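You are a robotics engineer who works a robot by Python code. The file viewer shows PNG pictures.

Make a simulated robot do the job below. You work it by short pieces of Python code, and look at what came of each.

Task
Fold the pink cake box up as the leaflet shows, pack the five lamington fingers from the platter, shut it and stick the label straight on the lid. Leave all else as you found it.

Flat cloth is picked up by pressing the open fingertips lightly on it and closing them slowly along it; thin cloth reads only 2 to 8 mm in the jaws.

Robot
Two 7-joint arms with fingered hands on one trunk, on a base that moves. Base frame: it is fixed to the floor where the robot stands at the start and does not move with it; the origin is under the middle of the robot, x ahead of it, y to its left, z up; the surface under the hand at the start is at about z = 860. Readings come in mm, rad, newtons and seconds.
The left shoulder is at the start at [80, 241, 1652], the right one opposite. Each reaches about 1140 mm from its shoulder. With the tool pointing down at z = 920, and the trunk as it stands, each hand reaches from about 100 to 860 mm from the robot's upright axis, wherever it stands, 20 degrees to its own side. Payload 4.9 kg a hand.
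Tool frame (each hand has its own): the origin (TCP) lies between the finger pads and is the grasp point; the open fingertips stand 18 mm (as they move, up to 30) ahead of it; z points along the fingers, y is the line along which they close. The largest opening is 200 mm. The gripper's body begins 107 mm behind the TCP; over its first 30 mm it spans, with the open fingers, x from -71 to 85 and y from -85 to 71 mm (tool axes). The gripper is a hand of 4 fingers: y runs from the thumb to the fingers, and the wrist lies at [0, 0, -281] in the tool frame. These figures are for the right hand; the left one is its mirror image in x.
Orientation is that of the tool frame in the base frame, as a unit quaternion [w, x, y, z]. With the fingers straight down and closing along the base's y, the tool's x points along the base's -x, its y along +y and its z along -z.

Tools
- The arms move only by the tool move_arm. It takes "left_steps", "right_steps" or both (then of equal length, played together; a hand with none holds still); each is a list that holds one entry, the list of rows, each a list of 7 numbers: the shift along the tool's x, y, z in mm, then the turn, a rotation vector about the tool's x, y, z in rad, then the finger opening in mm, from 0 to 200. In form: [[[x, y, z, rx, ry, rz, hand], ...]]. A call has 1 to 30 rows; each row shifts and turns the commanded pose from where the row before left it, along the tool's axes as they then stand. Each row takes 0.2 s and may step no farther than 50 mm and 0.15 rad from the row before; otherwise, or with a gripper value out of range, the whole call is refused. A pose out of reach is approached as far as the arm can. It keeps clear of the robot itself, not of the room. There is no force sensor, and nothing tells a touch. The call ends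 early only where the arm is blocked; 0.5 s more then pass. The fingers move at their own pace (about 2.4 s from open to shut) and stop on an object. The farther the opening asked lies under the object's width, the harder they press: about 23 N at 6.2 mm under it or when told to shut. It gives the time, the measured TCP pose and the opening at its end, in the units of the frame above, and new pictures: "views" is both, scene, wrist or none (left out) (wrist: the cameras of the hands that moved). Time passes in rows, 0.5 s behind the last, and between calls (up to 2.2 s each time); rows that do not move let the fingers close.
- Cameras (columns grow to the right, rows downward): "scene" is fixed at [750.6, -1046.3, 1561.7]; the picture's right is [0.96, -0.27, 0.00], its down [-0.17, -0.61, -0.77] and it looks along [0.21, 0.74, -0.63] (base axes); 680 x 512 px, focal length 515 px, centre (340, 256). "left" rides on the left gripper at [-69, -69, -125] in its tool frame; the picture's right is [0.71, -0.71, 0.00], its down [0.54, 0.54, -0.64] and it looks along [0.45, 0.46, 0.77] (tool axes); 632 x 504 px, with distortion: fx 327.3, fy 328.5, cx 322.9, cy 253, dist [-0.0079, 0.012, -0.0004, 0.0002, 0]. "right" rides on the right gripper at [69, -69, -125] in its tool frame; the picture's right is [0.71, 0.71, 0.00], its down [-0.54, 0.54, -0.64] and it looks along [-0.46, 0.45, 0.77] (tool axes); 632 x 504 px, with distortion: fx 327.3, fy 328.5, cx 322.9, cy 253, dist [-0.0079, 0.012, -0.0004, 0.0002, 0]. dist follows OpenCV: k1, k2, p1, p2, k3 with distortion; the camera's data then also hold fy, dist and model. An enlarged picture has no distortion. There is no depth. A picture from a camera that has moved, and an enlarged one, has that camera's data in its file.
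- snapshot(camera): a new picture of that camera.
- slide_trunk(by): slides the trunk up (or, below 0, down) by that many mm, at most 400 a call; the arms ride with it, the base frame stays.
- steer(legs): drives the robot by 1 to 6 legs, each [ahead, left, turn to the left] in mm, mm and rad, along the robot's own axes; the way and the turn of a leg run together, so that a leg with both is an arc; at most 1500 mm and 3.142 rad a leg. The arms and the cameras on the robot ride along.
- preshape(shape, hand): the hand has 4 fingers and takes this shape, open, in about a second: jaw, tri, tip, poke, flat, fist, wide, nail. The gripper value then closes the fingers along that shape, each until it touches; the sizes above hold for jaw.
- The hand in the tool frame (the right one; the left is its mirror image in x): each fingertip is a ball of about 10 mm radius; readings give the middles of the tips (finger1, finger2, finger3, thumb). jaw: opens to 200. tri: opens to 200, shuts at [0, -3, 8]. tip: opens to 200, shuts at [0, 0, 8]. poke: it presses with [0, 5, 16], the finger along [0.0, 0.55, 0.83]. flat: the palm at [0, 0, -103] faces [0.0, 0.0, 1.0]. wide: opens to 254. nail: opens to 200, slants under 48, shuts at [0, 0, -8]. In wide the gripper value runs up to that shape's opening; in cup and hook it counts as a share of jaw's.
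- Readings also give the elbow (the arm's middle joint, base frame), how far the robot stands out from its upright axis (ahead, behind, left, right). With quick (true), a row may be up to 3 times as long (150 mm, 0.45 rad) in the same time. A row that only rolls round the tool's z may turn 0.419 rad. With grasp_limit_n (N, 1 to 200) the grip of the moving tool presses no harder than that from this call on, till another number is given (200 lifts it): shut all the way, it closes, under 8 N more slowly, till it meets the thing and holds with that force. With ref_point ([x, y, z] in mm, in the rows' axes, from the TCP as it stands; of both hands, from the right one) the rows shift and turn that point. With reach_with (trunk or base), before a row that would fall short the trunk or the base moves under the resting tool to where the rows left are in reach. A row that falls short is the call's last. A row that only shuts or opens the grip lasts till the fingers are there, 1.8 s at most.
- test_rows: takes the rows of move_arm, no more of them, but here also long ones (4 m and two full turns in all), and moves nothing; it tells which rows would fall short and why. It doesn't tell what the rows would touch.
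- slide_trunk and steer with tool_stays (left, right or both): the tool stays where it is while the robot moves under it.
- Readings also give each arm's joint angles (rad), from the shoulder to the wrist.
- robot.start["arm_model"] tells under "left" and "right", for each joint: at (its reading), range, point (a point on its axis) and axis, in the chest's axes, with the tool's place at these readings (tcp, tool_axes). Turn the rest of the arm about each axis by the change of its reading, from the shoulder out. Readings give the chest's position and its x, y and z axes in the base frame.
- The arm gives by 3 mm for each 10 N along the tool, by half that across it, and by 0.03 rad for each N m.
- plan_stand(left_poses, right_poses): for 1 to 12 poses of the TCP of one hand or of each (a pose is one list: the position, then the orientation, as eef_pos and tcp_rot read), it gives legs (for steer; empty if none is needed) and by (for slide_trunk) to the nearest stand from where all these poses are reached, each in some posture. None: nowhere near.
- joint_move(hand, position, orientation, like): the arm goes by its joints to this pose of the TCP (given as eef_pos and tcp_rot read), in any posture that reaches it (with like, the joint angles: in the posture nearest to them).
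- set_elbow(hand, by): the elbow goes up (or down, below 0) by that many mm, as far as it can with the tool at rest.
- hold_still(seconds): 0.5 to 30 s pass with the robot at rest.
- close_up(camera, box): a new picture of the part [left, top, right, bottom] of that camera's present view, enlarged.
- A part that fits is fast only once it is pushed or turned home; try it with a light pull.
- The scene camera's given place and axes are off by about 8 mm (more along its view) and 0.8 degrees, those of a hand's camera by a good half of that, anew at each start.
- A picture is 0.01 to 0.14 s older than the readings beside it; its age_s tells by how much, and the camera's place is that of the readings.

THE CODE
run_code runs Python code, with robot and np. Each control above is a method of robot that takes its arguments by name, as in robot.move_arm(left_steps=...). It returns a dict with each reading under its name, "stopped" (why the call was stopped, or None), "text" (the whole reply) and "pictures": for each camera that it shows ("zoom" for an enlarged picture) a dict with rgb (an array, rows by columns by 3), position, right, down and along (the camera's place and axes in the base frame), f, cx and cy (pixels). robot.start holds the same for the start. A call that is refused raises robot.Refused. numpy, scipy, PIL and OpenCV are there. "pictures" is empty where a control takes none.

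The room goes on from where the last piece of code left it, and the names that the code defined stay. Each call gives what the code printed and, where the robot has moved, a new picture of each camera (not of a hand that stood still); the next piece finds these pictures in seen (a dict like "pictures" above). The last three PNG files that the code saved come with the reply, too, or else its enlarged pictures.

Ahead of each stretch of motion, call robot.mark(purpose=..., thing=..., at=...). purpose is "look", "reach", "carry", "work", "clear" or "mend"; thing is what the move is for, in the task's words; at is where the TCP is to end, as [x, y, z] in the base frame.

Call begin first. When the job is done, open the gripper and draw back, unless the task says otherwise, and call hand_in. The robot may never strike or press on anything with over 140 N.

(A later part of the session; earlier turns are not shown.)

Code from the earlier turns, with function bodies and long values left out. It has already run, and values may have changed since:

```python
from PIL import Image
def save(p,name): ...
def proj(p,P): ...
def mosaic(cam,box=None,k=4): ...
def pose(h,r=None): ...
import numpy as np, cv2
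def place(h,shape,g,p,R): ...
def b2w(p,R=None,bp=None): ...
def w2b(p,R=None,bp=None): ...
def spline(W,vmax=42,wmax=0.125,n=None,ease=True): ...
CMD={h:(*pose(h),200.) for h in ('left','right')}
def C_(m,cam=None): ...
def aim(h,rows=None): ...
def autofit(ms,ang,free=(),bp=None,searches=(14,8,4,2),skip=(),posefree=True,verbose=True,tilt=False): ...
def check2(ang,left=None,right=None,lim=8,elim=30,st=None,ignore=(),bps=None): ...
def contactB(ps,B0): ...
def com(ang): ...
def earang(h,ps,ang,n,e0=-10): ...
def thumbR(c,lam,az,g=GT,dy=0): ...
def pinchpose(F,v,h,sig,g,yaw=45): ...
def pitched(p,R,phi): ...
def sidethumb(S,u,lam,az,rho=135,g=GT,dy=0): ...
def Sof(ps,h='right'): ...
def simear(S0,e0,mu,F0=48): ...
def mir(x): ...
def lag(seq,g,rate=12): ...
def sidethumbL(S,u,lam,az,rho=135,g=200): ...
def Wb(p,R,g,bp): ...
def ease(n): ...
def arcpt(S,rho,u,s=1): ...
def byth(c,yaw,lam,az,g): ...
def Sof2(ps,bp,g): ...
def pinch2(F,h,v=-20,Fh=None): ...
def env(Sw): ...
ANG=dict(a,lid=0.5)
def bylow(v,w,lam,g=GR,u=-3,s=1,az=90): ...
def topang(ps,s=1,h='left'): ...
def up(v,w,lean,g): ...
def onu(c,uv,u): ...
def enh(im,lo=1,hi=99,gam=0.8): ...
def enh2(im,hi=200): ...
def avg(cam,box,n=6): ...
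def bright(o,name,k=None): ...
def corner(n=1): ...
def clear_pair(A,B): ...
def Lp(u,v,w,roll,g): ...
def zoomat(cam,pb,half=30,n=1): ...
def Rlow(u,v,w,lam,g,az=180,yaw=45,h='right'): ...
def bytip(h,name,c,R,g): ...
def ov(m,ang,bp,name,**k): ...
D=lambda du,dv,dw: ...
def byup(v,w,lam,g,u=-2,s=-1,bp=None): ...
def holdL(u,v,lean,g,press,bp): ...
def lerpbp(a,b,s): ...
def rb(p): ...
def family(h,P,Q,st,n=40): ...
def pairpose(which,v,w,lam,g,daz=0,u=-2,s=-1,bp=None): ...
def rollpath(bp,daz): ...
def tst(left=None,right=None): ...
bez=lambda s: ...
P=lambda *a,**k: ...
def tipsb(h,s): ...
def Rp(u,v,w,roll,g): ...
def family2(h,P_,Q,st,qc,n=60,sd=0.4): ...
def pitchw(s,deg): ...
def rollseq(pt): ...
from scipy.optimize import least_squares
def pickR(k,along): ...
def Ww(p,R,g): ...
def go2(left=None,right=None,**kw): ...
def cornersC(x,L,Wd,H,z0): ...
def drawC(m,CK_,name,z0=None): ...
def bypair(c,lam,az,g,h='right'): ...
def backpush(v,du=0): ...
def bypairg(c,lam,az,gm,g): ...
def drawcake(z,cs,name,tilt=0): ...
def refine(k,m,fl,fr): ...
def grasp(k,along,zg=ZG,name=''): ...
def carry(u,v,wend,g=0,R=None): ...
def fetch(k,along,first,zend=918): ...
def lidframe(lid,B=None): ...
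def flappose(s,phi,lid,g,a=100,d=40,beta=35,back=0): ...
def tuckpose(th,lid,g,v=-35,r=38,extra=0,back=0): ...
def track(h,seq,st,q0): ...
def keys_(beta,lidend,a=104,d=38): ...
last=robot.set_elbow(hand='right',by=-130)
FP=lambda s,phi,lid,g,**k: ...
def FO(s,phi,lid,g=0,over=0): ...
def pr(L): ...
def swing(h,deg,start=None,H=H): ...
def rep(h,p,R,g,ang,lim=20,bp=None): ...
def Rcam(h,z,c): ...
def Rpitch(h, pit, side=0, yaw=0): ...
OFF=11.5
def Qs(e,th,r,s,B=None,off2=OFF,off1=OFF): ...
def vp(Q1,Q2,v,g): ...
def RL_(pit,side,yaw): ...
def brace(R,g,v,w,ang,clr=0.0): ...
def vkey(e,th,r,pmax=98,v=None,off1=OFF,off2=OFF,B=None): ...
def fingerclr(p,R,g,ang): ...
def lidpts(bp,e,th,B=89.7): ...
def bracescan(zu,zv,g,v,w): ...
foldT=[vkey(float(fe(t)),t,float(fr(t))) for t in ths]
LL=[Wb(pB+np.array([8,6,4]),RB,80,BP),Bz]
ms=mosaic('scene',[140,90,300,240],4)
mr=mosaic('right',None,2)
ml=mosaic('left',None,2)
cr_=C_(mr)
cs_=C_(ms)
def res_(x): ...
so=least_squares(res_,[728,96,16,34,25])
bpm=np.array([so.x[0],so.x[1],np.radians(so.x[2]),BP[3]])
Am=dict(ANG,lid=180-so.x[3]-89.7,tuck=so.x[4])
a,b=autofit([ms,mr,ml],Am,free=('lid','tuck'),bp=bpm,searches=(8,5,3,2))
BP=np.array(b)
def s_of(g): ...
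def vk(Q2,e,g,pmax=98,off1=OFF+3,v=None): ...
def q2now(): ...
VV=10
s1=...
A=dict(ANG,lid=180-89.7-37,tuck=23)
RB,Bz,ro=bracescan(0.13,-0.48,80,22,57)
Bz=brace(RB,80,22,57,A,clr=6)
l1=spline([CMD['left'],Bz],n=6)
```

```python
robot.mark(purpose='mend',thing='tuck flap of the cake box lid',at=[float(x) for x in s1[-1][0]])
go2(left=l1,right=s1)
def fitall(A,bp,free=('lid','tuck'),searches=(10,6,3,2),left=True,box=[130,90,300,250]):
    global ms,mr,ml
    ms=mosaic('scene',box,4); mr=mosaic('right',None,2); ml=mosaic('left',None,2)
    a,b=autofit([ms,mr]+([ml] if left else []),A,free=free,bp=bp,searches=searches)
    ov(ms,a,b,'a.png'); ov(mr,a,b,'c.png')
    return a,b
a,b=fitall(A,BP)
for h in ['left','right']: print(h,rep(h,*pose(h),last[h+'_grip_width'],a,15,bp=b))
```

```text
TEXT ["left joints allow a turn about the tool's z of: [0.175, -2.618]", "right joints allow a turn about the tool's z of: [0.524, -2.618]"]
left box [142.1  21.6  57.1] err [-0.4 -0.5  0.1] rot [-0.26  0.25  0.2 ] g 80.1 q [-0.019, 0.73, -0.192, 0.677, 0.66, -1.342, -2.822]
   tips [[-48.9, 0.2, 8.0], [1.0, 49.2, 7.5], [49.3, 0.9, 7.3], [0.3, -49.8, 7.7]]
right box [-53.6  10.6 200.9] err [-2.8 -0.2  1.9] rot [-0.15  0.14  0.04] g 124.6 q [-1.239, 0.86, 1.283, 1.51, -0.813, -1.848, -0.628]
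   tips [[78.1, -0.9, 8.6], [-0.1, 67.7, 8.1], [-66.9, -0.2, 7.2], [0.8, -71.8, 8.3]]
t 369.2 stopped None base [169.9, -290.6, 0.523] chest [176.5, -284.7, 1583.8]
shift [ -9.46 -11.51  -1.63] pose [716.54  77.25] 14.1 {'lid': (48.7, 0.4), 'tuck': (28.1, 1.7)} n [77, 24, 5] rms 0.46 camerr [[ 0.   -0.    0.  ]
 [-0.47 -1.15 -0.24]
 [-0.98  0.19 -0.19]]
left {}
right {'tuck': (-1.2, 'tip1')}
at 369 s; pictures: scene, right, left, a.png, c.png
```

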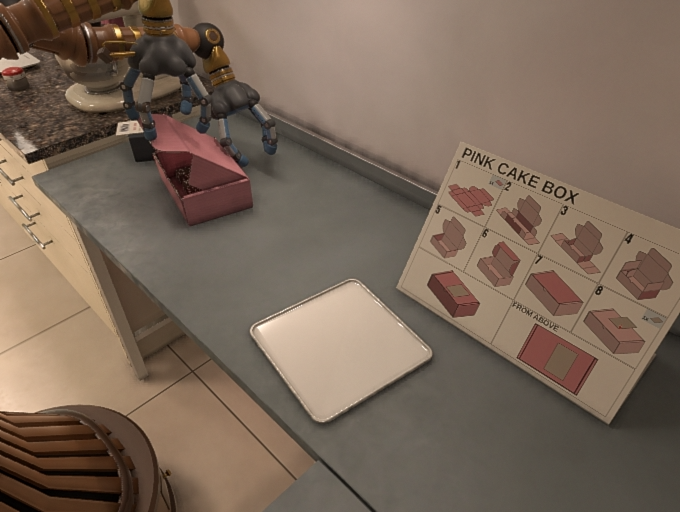

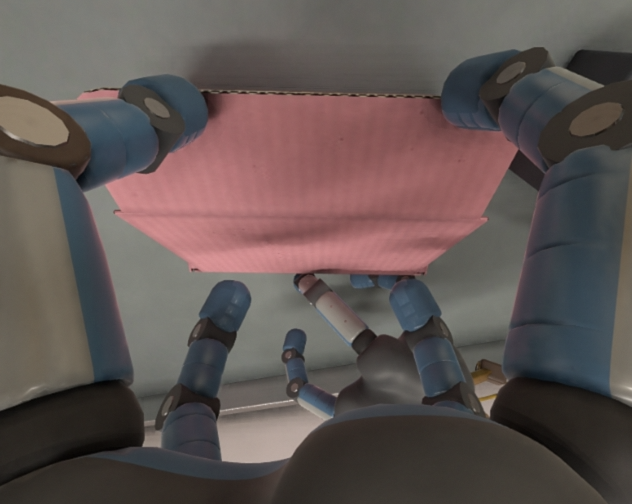

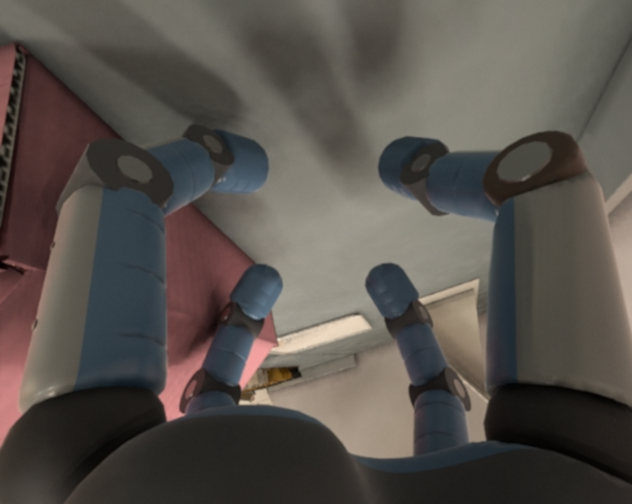

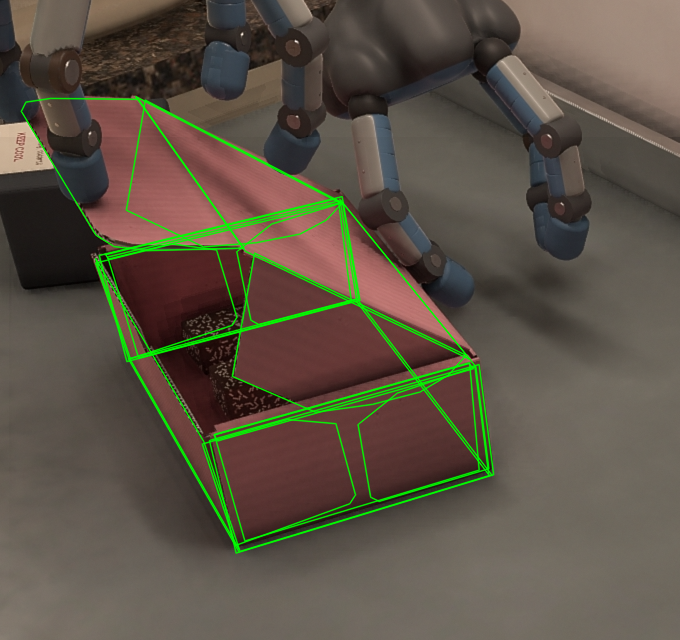

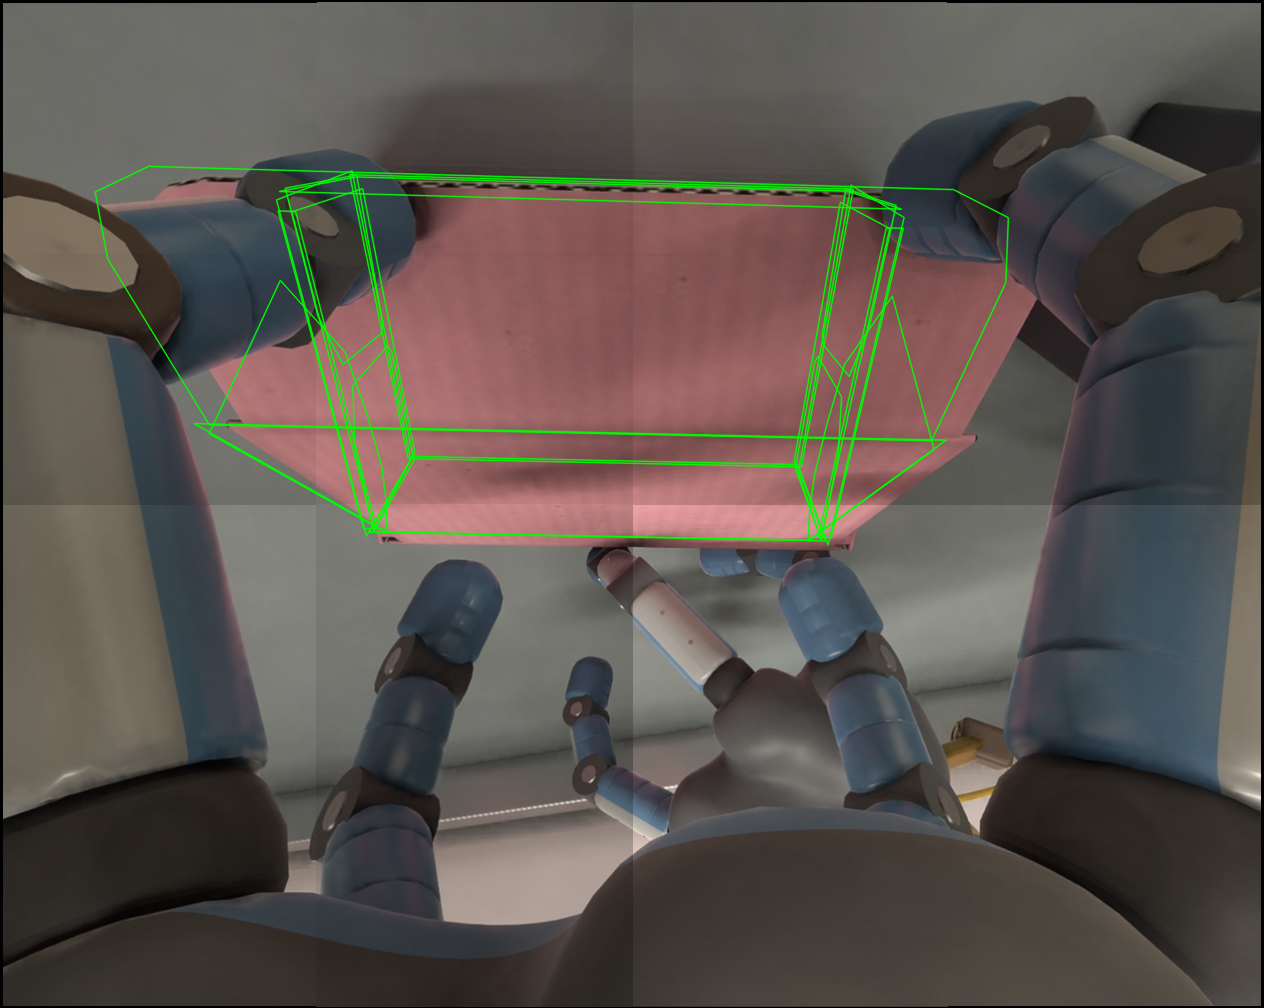

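```python
tp=aim('right')[0]; p,R=pose('right'); print(np.round((tp-p)@R,1))
z=zoomat('scene',[90,30,80],28,3); bright(z,'a.png')
z=robot.close_up(camera='left',box=[0,150,300,390])['pictures']['zoom']; bright(z,'b.png')
z=robot.close_up(camera='right',box=[270,230,470,390])['pictures']['zoom']; bright(z,'c.png')
```

```text
[[ 75.9   0.8   9.5]
 [ -2.4  68.9   9.3]
 [-69.1   0.9   9.6]
 [ -1.7 -70.3   9.2]]
Traceback (most recent call last):
  File "code266", line 3, in <module>
    z=robot.close_up(camera='left',box=[0,150,300,390])['pictures']['zoom']; bright(z,'b.png')
                                                                             ~~~~~~^^^^^^^^^^^
  File "code147", line 5, in bright
    im=o['f32']; k=k or 200/np.percentile(im[...,0],80); Image.fromarray(np.clip(im*k,0,255).astype(np.uint8)).save(name)
       ~^^^^^^^
KeyError: 'f32'
at 369 s; pictures: scene, a.png
```

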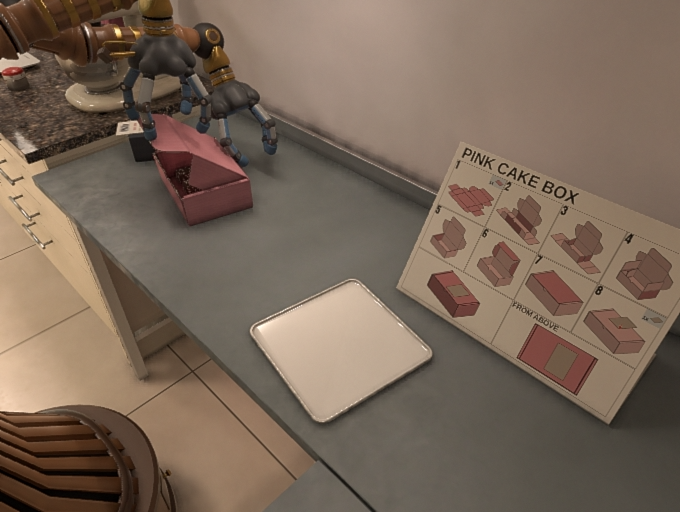

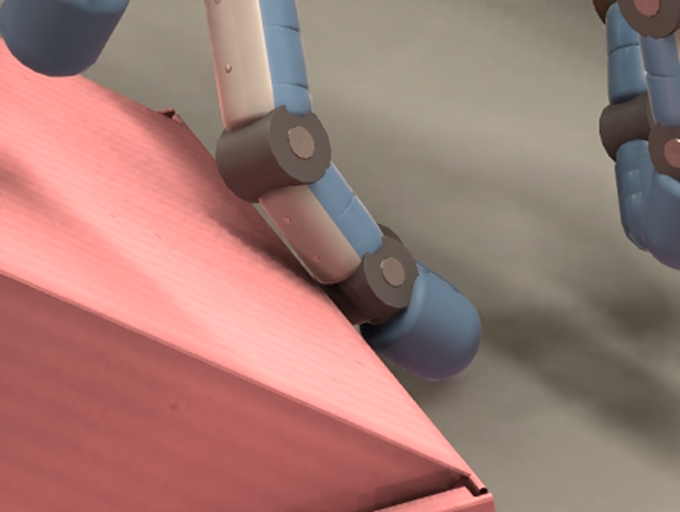

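```python
print(last['text'][:900]); print(CMD['right'][2],CMD['left'][2])
z=robot.close_up(camera='left',box=[0,150,300,390])['pictures']['zoom']; save(z,'b.png')
z=robot.close_up(camera='right',box=[270,230,470,390])['pictures']['zoom']; save(z,'c.png')
def drawhand(m,h,name,g=None):
    c=C_(m); im=np.ascontiguousarray(m['rgb']).copy(); S,N=place(h,'jaw',g or last[h+'_grip_width'],*pose(h))
    for s in S:
        d=(s[:3]-c['position'])@c['along']
        if d>20:
            uv=np.array(proj(c,s[:3])).ravel()[:2]; cv2.circle(im,(int(uv[0]),int(uv[1])),int(c['f']*s[3]/d),(255,255,0),1)
    Image.fromarray(im).save(name)
drawhand(ms,'left','a.png')
```

```text
t: 369.2
left_eef_pos: [856.9, 148.1, 919.0]
left_tcp_rot: [0.158, 0.897, -0.358, 0.204]
left_grip_width: 80.1
left_shape: jaw
left_fingertips: [[-48.9, 0.2, 8.0], [1.0, 49.2, 7.5], [49.3, 0.9, 7.3], [0.3, -49.8, 7.7]]
left_joint angles: [-0.019, 0.73, -0.192, 0.677, 0.66, -1.342, -2.822]
left_elbow: [411.9, 112.0, 1273.0]
right_eef_pos: [671.5, 84.4, 1062.8]
right_tcp_rot: [-0.046, 0.252, 0.966, -0.028]
right_grip_width: 124.6
right_shape: jaw
right_fingertips: [[78.1, -0.9, 8.6], [-0.1, 67.7, 8.1], [-66.9, -0.2, 7.2], [0.8, -71.8, 8.3]]
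right_joint angles: [-1.239, 0.86, 1.283, 1.51, -0.813, -1.848, -0.628]
right_elbow: [335.1, -111.9, 1300.6]
left joints allow a turn about the tool's z of: [0.175, -2.618]
right joints allow a turn about the tool's z of: [0.524, -2.618]
trunk travel left (down, up): [-600.0, 240.0]
robot x, y, heading: [169.9, -290.6, 0.523]
stands out: [909.0, 300.0, 
140 80.0
at 369 s; pictures: b.png, c.png, a.png
```

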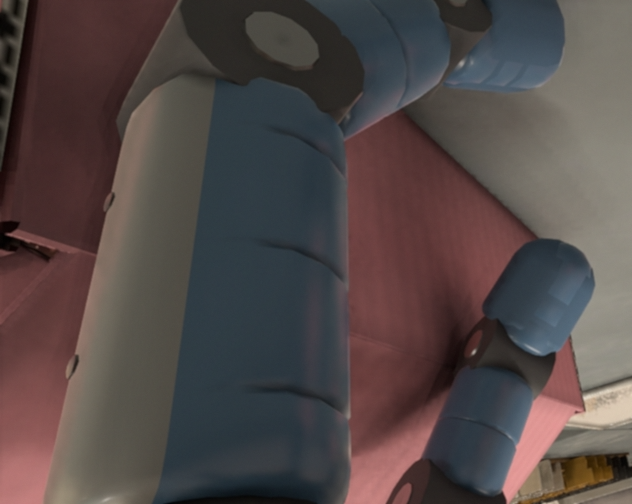

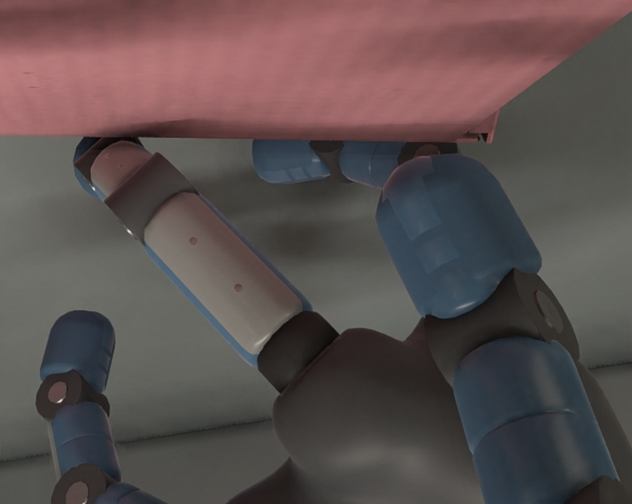

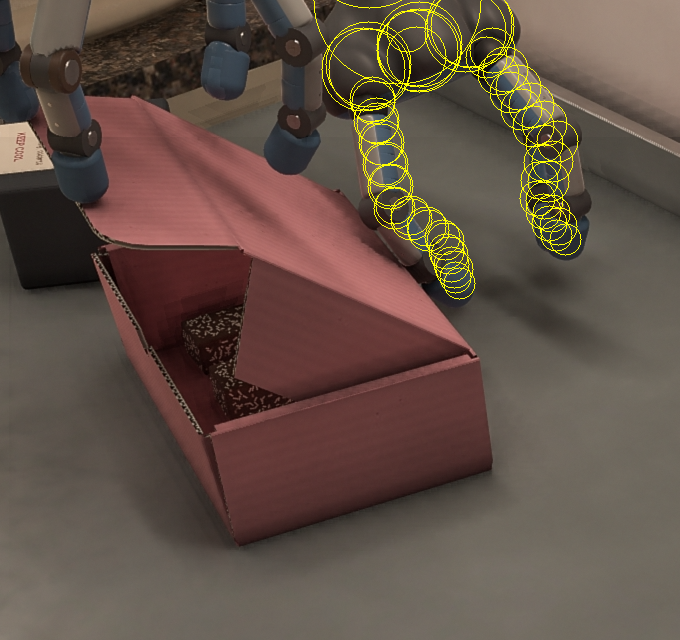

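```python
def manfit(x0,rp=(),sp=(),rl=(),lp=(),sl=(),B=89.7,show_=True):
    cams={'r':C_(mr),'s':C_(ms),'l':C_(ml)}; V=np.array([0,1.,0])
    def res(x):
        bp=np.array([x[0],x[1],np.radians(x[2]),BP[3]]); H,K,Tt=lidpts(bp,x[3],x[4],B); r=[]
        pts={'KR':K-107.5*V+[0,0,1],'KL':K+107.5*V+[0,0,1],'TBR':[77.5,-118.8,77],'TBL':[77.5,118.8,77],'BFR':[-77,-118.5,-1],'BBR':[77,-118.5,-1],'BBL':[77,118.5,-1],'BFL':[-77,118.5,-1]}
        P=lambda p,c:np.array(proj(cams[c],b2w(np.array(p,float),None,bp))).ravel()[:2]
        for c,L in [('r',rp),('s',sp),('l',lp)]:
            for n,q in L: r+=list(P(pts[n],c)-q)
        for c,L in [('r',rl),('s',sl)]:
            for q in L:
                a0,a1=P(Tt-60*V,c),P(Tt+60*V,c); n=np.array([-(a1-a0)[1],(a1-a0)[0]]); n/=np.linalg.norm(n); r.append((np.array(q)-a0)@n)
        return np.array(r)
    so=least_squares(res,x0); print(so.x.round(2),so.fun.round(1))
    b=np.array([so.x[0],so.x[1],np.radians(so.x[2]),BP[3]]); a=dict(ANG,lid=180-so.x[3]-B,tuck=so.x[4],B=B)
    if show_: ov(ms,a,b,'a.png'); ov(mr,a,b,'c.png')
    return a,b
a,b=manfit([718,82,14,41,28],rp=[('KR',(227,423)),('KL',(977,437)),('TBR',(381,542)),('TBL',(853,549))],rl=[(190,182),(850,194)],sp=[('BFR',(238,545)),('BBR',(492,468)),('TBR',(479,357)),('KR',(241,248))])
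def tipsR(bp=None):
    p,R=pose('right'); return np.array([w2b(p+R@t,None,bp) for t in np.array(last['right_fingertips'])])
e_=180-a['B']-a['lid']; H,K,Tt=lidpts(b,e_,a['tuck']); T=(Tt-K)/69.6; NT=np.array([T[2],0,-T[0]])
print(e_,K,Tt); 
for t in tipsR(b): print(t.round(1),'r',round((t-K)@T,1),'off',round((t-K)@NT,1))
```

```text
[716.36  86.52  14.45  39.75  20.43] [-1.7  0.   1.5 -1.4 -0.1  1.4 -1.4  1.1  0.5  0.   0.2 -0.7 -0.8 -3.   0.6 -1.4  1.2 -1.2]
39.7524751710433 [-38.62   0.   170.58] [-104.29    0.    193.61]
[-101.7   62.4  198.3] r 68.7 off 5.3
[  1.7  58.  187.6] r -32.4 off 29.4
[  3.2 -37.3 188.8] r -33.4 off 31.0
[-94.7 -42.2 198.3] r 62.1 off 7.6
at 369 s; pictures: a.png, c.png
```

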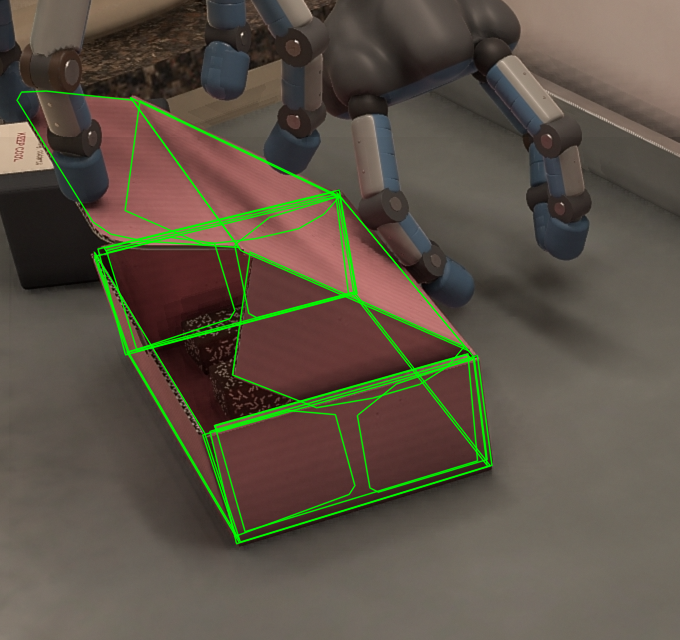

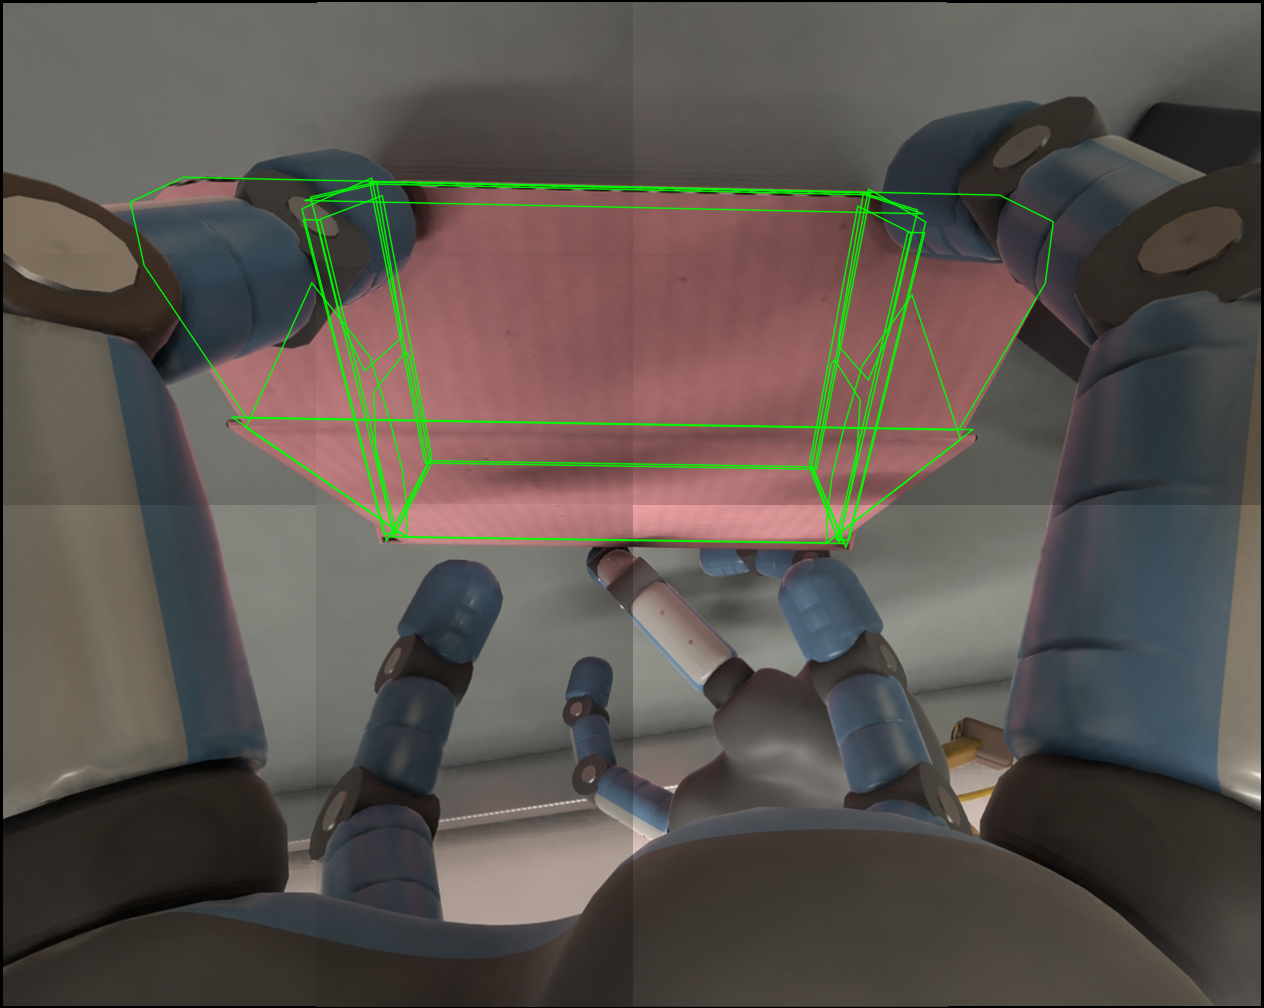

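```python
BP=np.array(b); ANG.update(lid=a['lid'],tuck=24.7)
def vq(Q2,pit,g,v=None):
    t=np.radians(pit-90); Q2=np.array([Q2[0],0,Q2[-1]],float); Q1=Q2-s_of(g)*np.array([-np.cos(t),0,np.sin(t)])
    return vp(Q1,Q2,VV if v is None else v,g)
H,K,Tt=lidpts(BP,39.75,24.7); T=(Tt-K)/69.6; NT=np.array([T[2],0,-T[0]])
Q2t=K+73*T+10.7*NT; print(Q2t, w2b(CMD['right'][0]), w2b(pose('right')[0]))
errR=w2b(pose('right')[0])-w2b(CMD['right'][0])
Q2c=Q2t-0.6*errR
k1=vq(Q2c,96,124,10); s2=spline([(*CMD['right'][:2],124),k1],n=4); pr(s2)
robot.mark(purpose='mend',thing='tuck flap of the cake box lid',at=[float(x) for x in k1[0]])
go2(right=s2)
ms=mosaic('scene',[130,90,300,250],4); mr=mosaic('right',None,2)
ov(ms,ANG,BP,'a.png'); ov(mr,ANG,BP,'c.png')
for t in tipsR(): print(t.round(1),'r',round((t-K)@T,1),'off',round((t-K)@NT,1))
```

```text
[-106.34    0.    199.86] [-41.23   8.63 199.04] [-43.97   9.14 200.94]
[-43.3   8.9 199.4] z [-0.1  -0.   -0.99] y [ 0.69  0.72 -0.07] 124.0
[-47.2   9.3 200.2] z [-0.1  -0.   -0.99] y [ 0.7   0.71 -0.07] 124.0
[-51.1   9.8 201. ] z [-0.1  -0.   -0.99] y [ 0.7   0.71 -0.07] 124.0
[-53.2  10.  201.4] z [-0.1   0.   -0.99] y [ 0.7   0.71 -0.07] 124.0
TEXT ["right joints allow a turn about the tool's z of: [0.524, -2.618]"]
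left box [151.3  24.4  56.7] err [-0.5 -0.7 -0.3] rot [-0.49  0.35  0.26] g 79.9 q [-0.019, 0.73, -0.192, 0.675, 0.66, -1.344, -2.82]
   tips [[-48.9, 0.2, 8.0], [0.4, 49.7, 7.9], [49.3, 0.9, 7.3], [0.3, -49.8, 7.7]]
right box [-53.4   9.4 201.2] err [-0.  -0.6 -0.1] rot [-0.23  0.02  0.26] g 122.9 q [-1.269, 0.853, 1.292, 1.538, -0.812, -1.859, -0.606]
   tips [[71.0, -0.3, 7.4], [-0.4, 70.9, 8.4], [-71.0, -0.3, 8.1], [0.4, -70.1, 7.8]]
t 370.5 stopped None base [170.0, -290.6, 0.523] chest [177.0, -284.8, 1583.7]
[-104.6   59.2  199. ] r 71.1 off 10.4
[ -4.4  59.4 187.4] r -28.7 off 25.1
[ -4.3 -40.8 188.1] r -28.6 off 25.8
[-103.6  -40.1  198.9] r 70.1 off 10.5
at 370 s; pictures: scene, right, a.png, c.png
```

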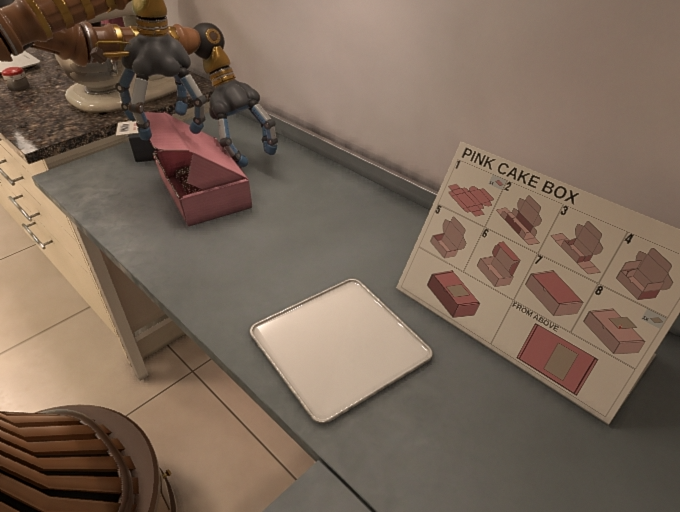

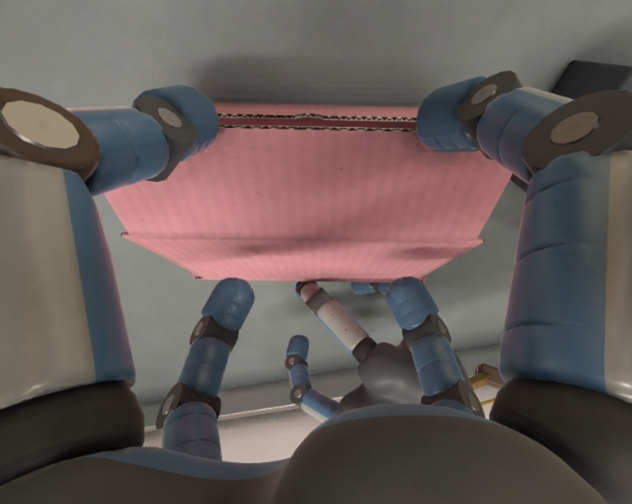

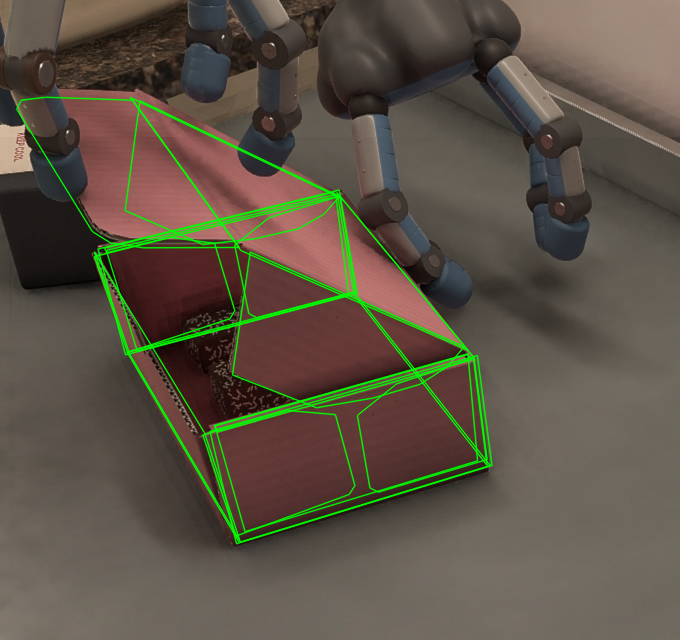

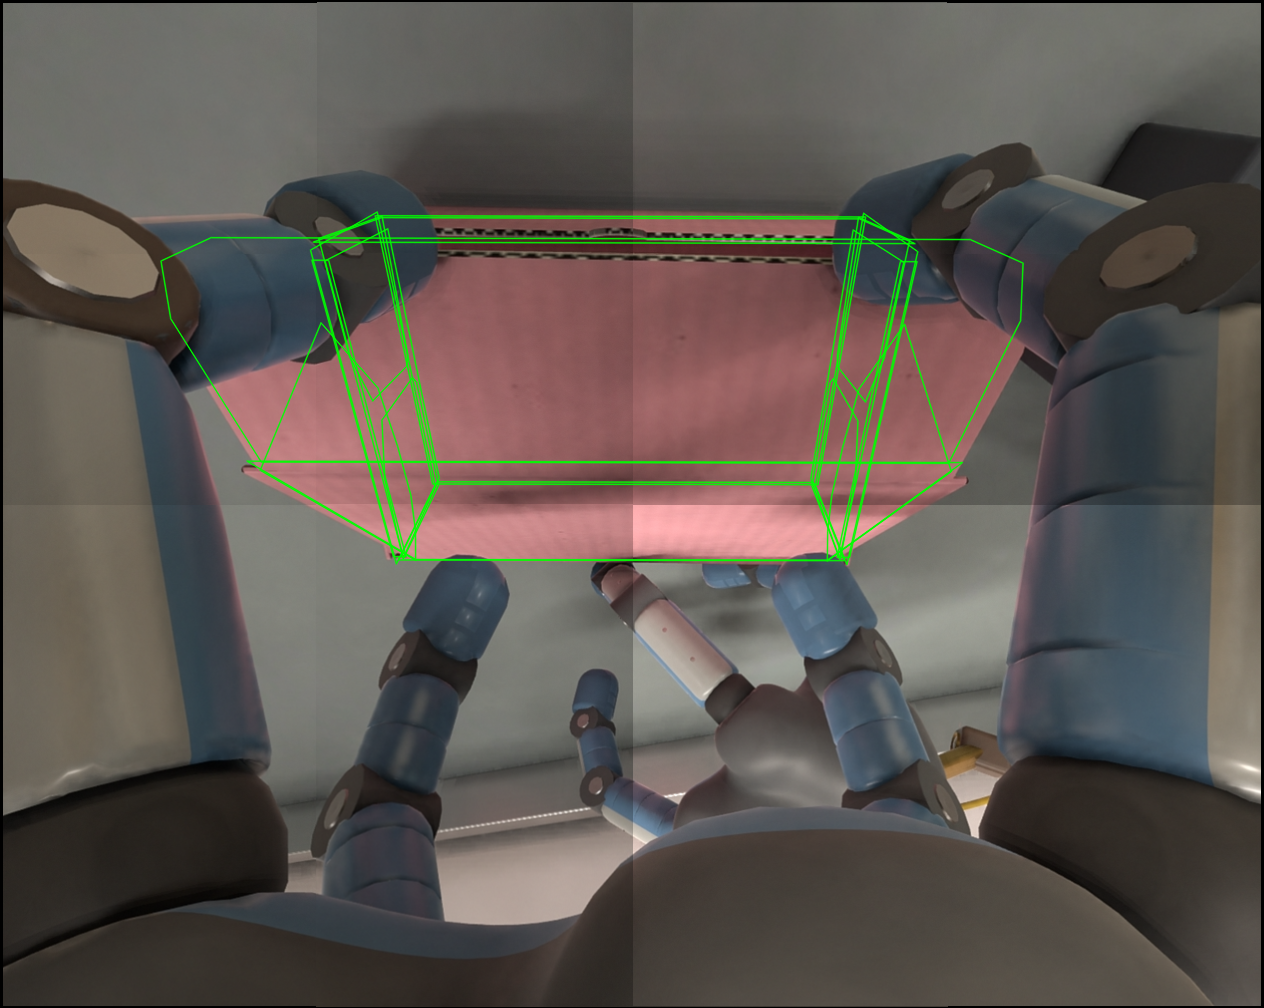

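```python
a,b=manfit([715,86,14,41,24],rp=[('KR',(243,469)),('KL',(968,481)),('TBR',(389,558)),('TBL',(850,565))],rl=[(440,254),(830,262)],sp=[('BFR',(234,546)),('KR',(243,242))],sl=[(80,213)],show_=False)
a,b=autofit([ms,mr],a,free=('lid','tuck'),bp=b,searches=(5,3,2))
ov(ms,a,b,'a.png'); ov(mr,a,b,'c.png')
e_=180-a['B']-a['lid']; H,K,Tt=lidpts(b,e_,a['tuck']); T=(Tt-K)/69.6; NT=np.array([T[2],0,-T[0]])
print(e_,K,Tt)
for t in tipsR(b): print(t.round(1),'r',round((t-K)@T,1),'off',round((t-K)@NT,1))
```

```text
[715.79  86.69  13.52  40.79  23.77] [-3.2  0.5  3.1 -0.  -1.1  4.7 -0.2  4.3 -0.5 -1.1 -3.7  0.6  1.   1.4 -6. ]
shift [-0.12 -2.05 -0.03] pose [715.67  84.64] 13.49 {'lid': (48.6, 0.3), 'tuck': (27.0, 1.6)} n [61, 48] rms 0.47 camerr [[ 0.   -0.   -0.  ]
 [-1.34  0.24 -1.81]]
41.66920583961157 [-35.35   0.   174.38] [-102.69    0.    191.98]
[-104.4   59.1  199. ] r 73.1 off 6.4
[ -4.3  61.  187.4] r -26.8 off 20.4
[ -2.5 -39.2 188.1] r -28.3 off 21.6
[-101.8  -40.2  198.9] r 70.5 off 7.0
at 370 s; pictures: a.png, c.png
```

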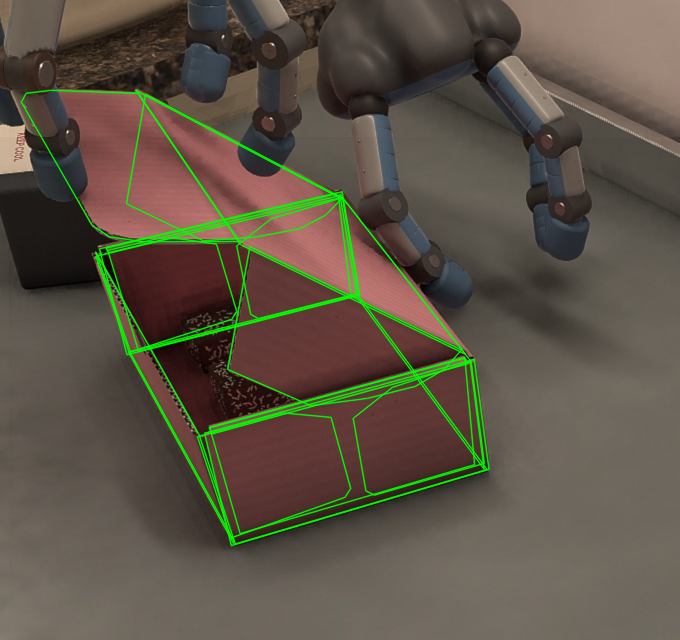

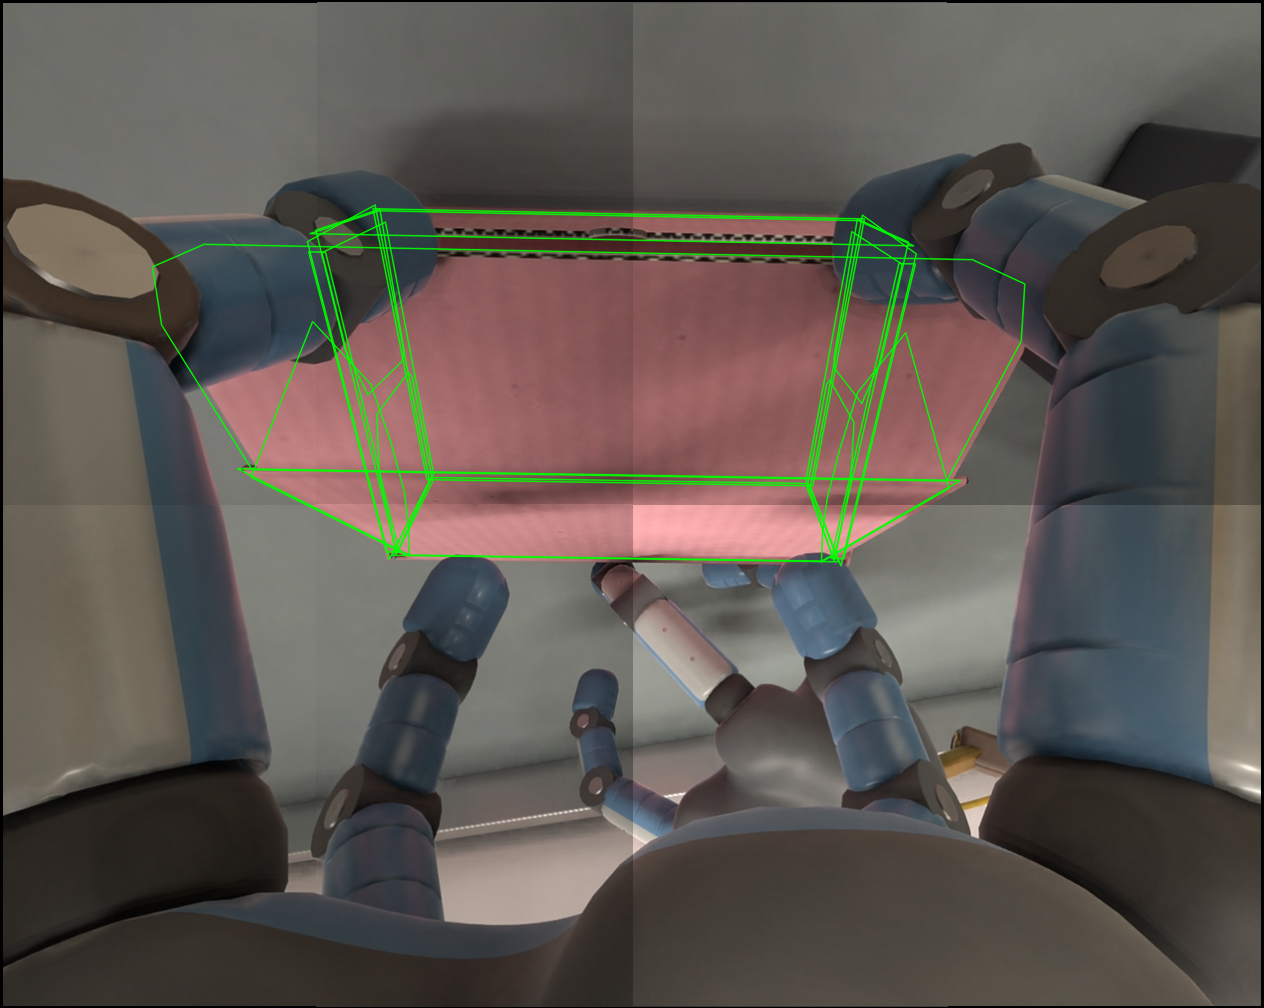

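```python
BP=np.array([715.7,85.6,np.radians(13.5),BP[3]]); ANG.update(lid=180-89.7-40.7,tuck=27)
C0=tipsR()[[0,3]].mean(0); C0[1]=0
E0=C0+np.array([2.7,0,-10.5]); tip0=lidpts(BP,40.7,27)[2]; print(E0,tip0)
def edgekey(e,th,pit,fade):
    E=lidpts(BP,e,th)[2]+fade*(E0-tip0)
    nu=np.radians(max(75.6-(96-pit),0)); nuf=np.radians(90-(th-e))
    if nu>nuf:   # rolled on to the face
        dr=10.8*(nu-nuf); Tn=np.array([-np.sin(nuf),0,-np.cos(nuf)]); E=E-dr*Tn; nu=nuf
    return vq(E+10.85*np.array([-np.cos(nu),0,np.sin(nu)]),pit,124,10)
plan=[(40.7,31,93,1),(40.7,37,88,1),(40.6,44,82,1),(40.4,51,76,1),(40.2,59,72,.9),(40,67,71,.8),(39.8,75,71,.7),(39.6,83,71,.6),(39.5,89,71,.5),(39.5,91,71,.5)]
s3=[edgekey(*x) for x in plan]; pr(s3)
t_=tst(right=s3); print(t_)
check2([dict(ANG,lid=180-89.7-x[0],tuck=x[1]) for x in plan],left=[CMD['left']]*len(s3),right=s3,lim=14,elim=30,ignore=('B',))
```

```text
[-100.65    0.    188.48] [-104.64    0.    188.95]
[-53.6  10.  199.4] z [-0.05  0.   -1.  ] y [ 0.71  0.71 -0.04] 124
[-56.   10.  196.3] z [ 0.03 -0.   -1.  ] y [0.71 0.71 0.02] 124
[-58.5  10.  192.2] z [ 0.14  0.   -0.99] y [0.7  0.71 0.1 ] 124
[-60.6  10.  187.6] z [ 0.24  0.   -0.97] y [0.69 0.71 0.17] 124
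[-61.   10.  180.5] z [ 0.31 -0.   -0.95] y [0.67 0.71 0.22] 124
[-58.4  10.  171.6] z [ 0.33  0.   -0.95] y [0.67 0.71 0.23] 124
[-54.   10.  162.7] z [ 0.33  0.   -0.95] y [0.67 0.71 0.23] 124
[-48.4  10.  154.7] z [ 0.33  0.   -0.95] y [0.67 0.71 0.23] 124
[-43.7  10.  149.5] z [ 0.33  0.   -0.95] y [0.67 0.71 0.23] 124
[-41.9  10.  148. ] z [ 0.33  0.   -0.95] y [0.67 0.71 0.23] 124
every row is in reach
0 R tuck:-0.9/tip4 | hh (20.3, 'arm', 'palm')
1 R tuck:-1.2/tip1 | hh (20.8, 'arm', 'palm')
2 R tuck:-1.7/tip1 | hh (22.9, 'arm', 'body')
3 R tuck:-2.1/tip4 | hh (21.4, 'arm', 'body')
4 R tuck:-2.2/tip4 | hh (14.3, 'arm', 'body')
5 R tuck:-2.1/tip4 | hh (9.8, 'arm', 'body')
6 R lid:12.5/tip2 tuck:-2.0/tip4 | hh (7.6, 'arm', 'body')
7 R lid:10.2/tip2 tuck:-2.0/tip4 | hh (6.7, 'arm', 'body')
8 R lid:9.4/tip2 tuck:-1.9/tip4 | hh (7.0, 'arm', 'body')
9 R lid:9.4/tip2 tuck:-1.9/tip1 | hh (7.2, 'arm', 'body')
rows 10
at 370 s; pictures: scene
```

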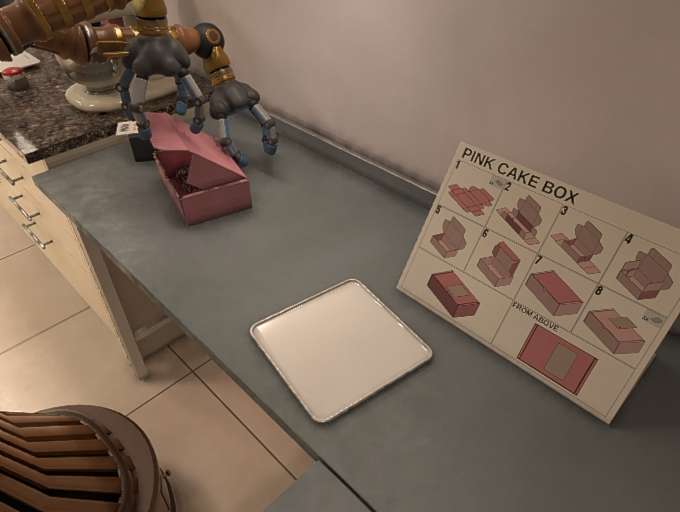

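```python
robot.mark(purpose='work',thing='tuck flap of the cake box lid',at=[float(x) for x in s3[-1][0]])
go2(right=s3)
ms=mosaic('scene',[130,90,300,250],4); mr=mosaic('right',None,2)
A=dict(ANG,lid=180-89.7-39.5,tuck=91)
ov(ms,A,BP,'a.png'); ov(mr,A,BP,'c.png')
```

```text
TEXT ["right joints allow a turn about the tool's z of: [1.396, -2.967]"]
left box [151.8  27.7  56.9] err [-0.5 -0.6 -0.1] rot [-0.42  0.2   0.3 ] g 79.9 q [-0.019, 0.733, -0.192, 0.672, 0.66, -1.344, -2.822]
   tips [[-48.9, 0.2, 8.0], [0.0, 49.1, 9.5], [49.3, 0.9, 7.3], [0.3, -49.8, 7.7]]
right box [-42.7  11.3 148.7] err [-1.1  1.1  0.7] rot [-0.12  0.17 -0.17] g 122.9 q [-1.557, 0.618, 1.333, 1.667, -0.745, -1.482, -0.379]
   tips [[72.4, 0.7, 8.9], [-0.4, 70.9, 8.4], [-71.0, -0.3, 8.1], [0.4, -70.1, 7.8]]
t 373.0 stopped None base [170.0, -290.6, 0.523] chest [178.1, -284.3, 1582.2]
at 373 s; pictures: scene, right, a.png, c.png
```

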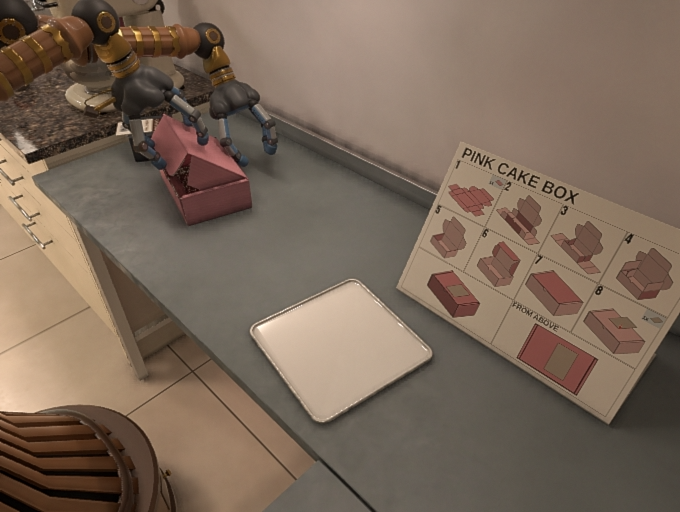

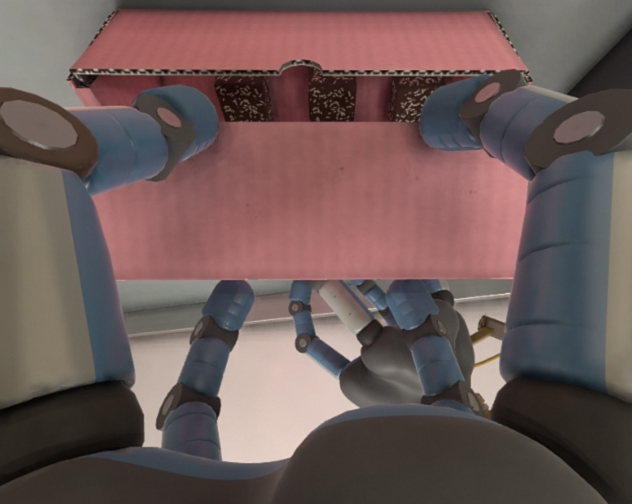

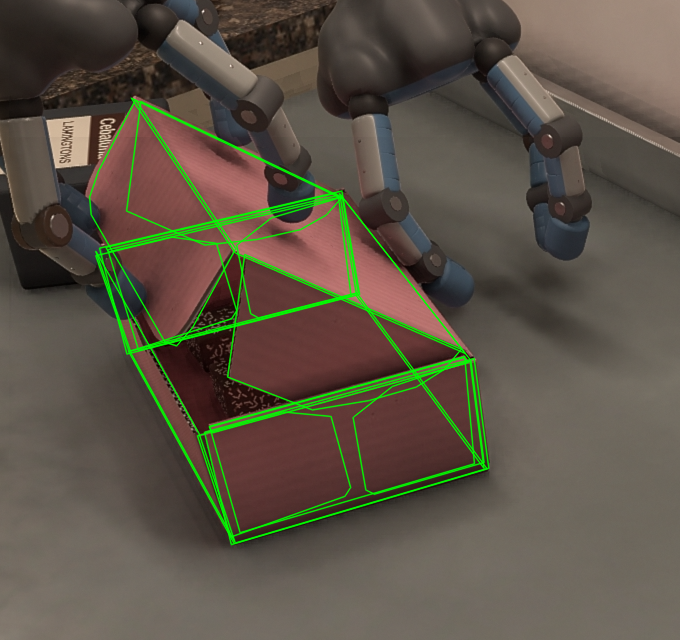

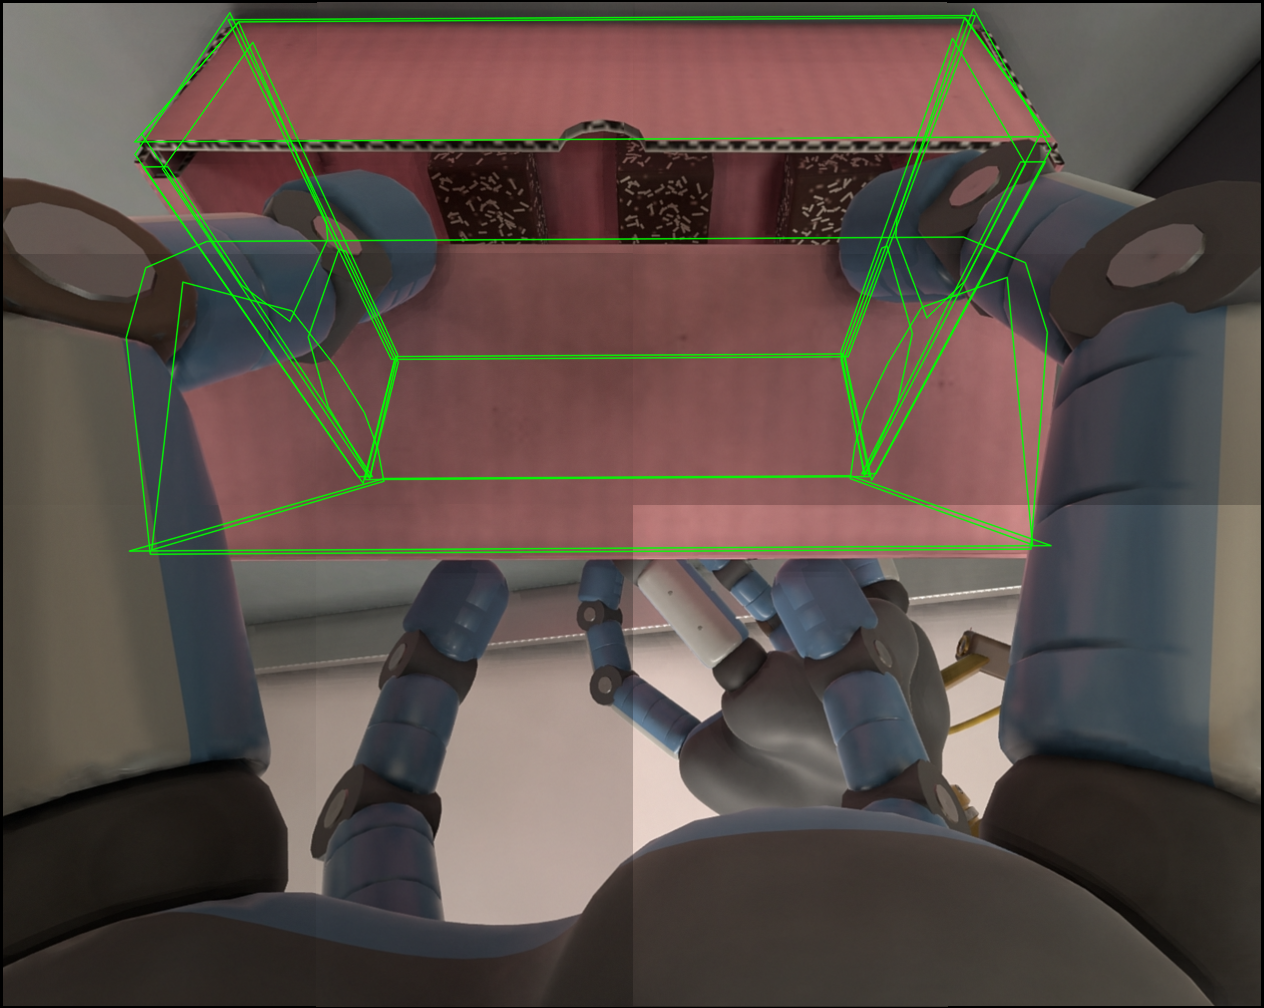

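```python
BP=np.array([716.9,86.0,np.radians(13.7),BP[3]])
a,b=autofit([ms,mr],dict(ANG,lid=180-89.7-39.8,tuck=92),free=('lid','tuck','F'),bp=BP,searches=(6,4,2))
e_=180-a['B']-a['lid']; H,K,Tt=lidpts(b,e_,a['tuck']); T=(Tt-K)/69.6; NT=np.array([T[2],0,-T[0]]); _,A_,N_,_=lidframe(a['lid'],a['B'])
print(e_,K,Tt)
for t in tipsR(b): print(t.round(1),'r',round((t-K)@T,1),'off',round((t-K)@NT,1),'a',round((t-H)@A_,1),'offlid',round(-(t-H)@N_,1))
```

```text
shift [-0.74 -7.34 -0.68] pose [716.16  78.66] 13.02 {'lid': (47.7, 0.3), 'tuck': (90.3, 0.6), 'F': (90.1, 0.5)} n [72, 46] rms 0.49 camerr [[-0.   -0.   -0.  ]
 [-1.93  0.83  1.02]]
42.60362916681344 [-33.71   0.   176.19] [-80.57   0.   124.72]
[-87.1  69.2 123.9] r 74.6 off 4.3 a 153.7 offlid -74.7
[  8.4  67.9 157. ] r -14.2 off -44.1 a 105.7 offlid 14.4
[  8.5 -32.3 157.3] r -14.4 off -43.9 a 105.9 offlid 14.6
[-86.1 -31.8 125.4] r 72.9 off 4.5 a 153.9 offlid -72.9
at 373 s; pictures: none, as the robot has not moved
```

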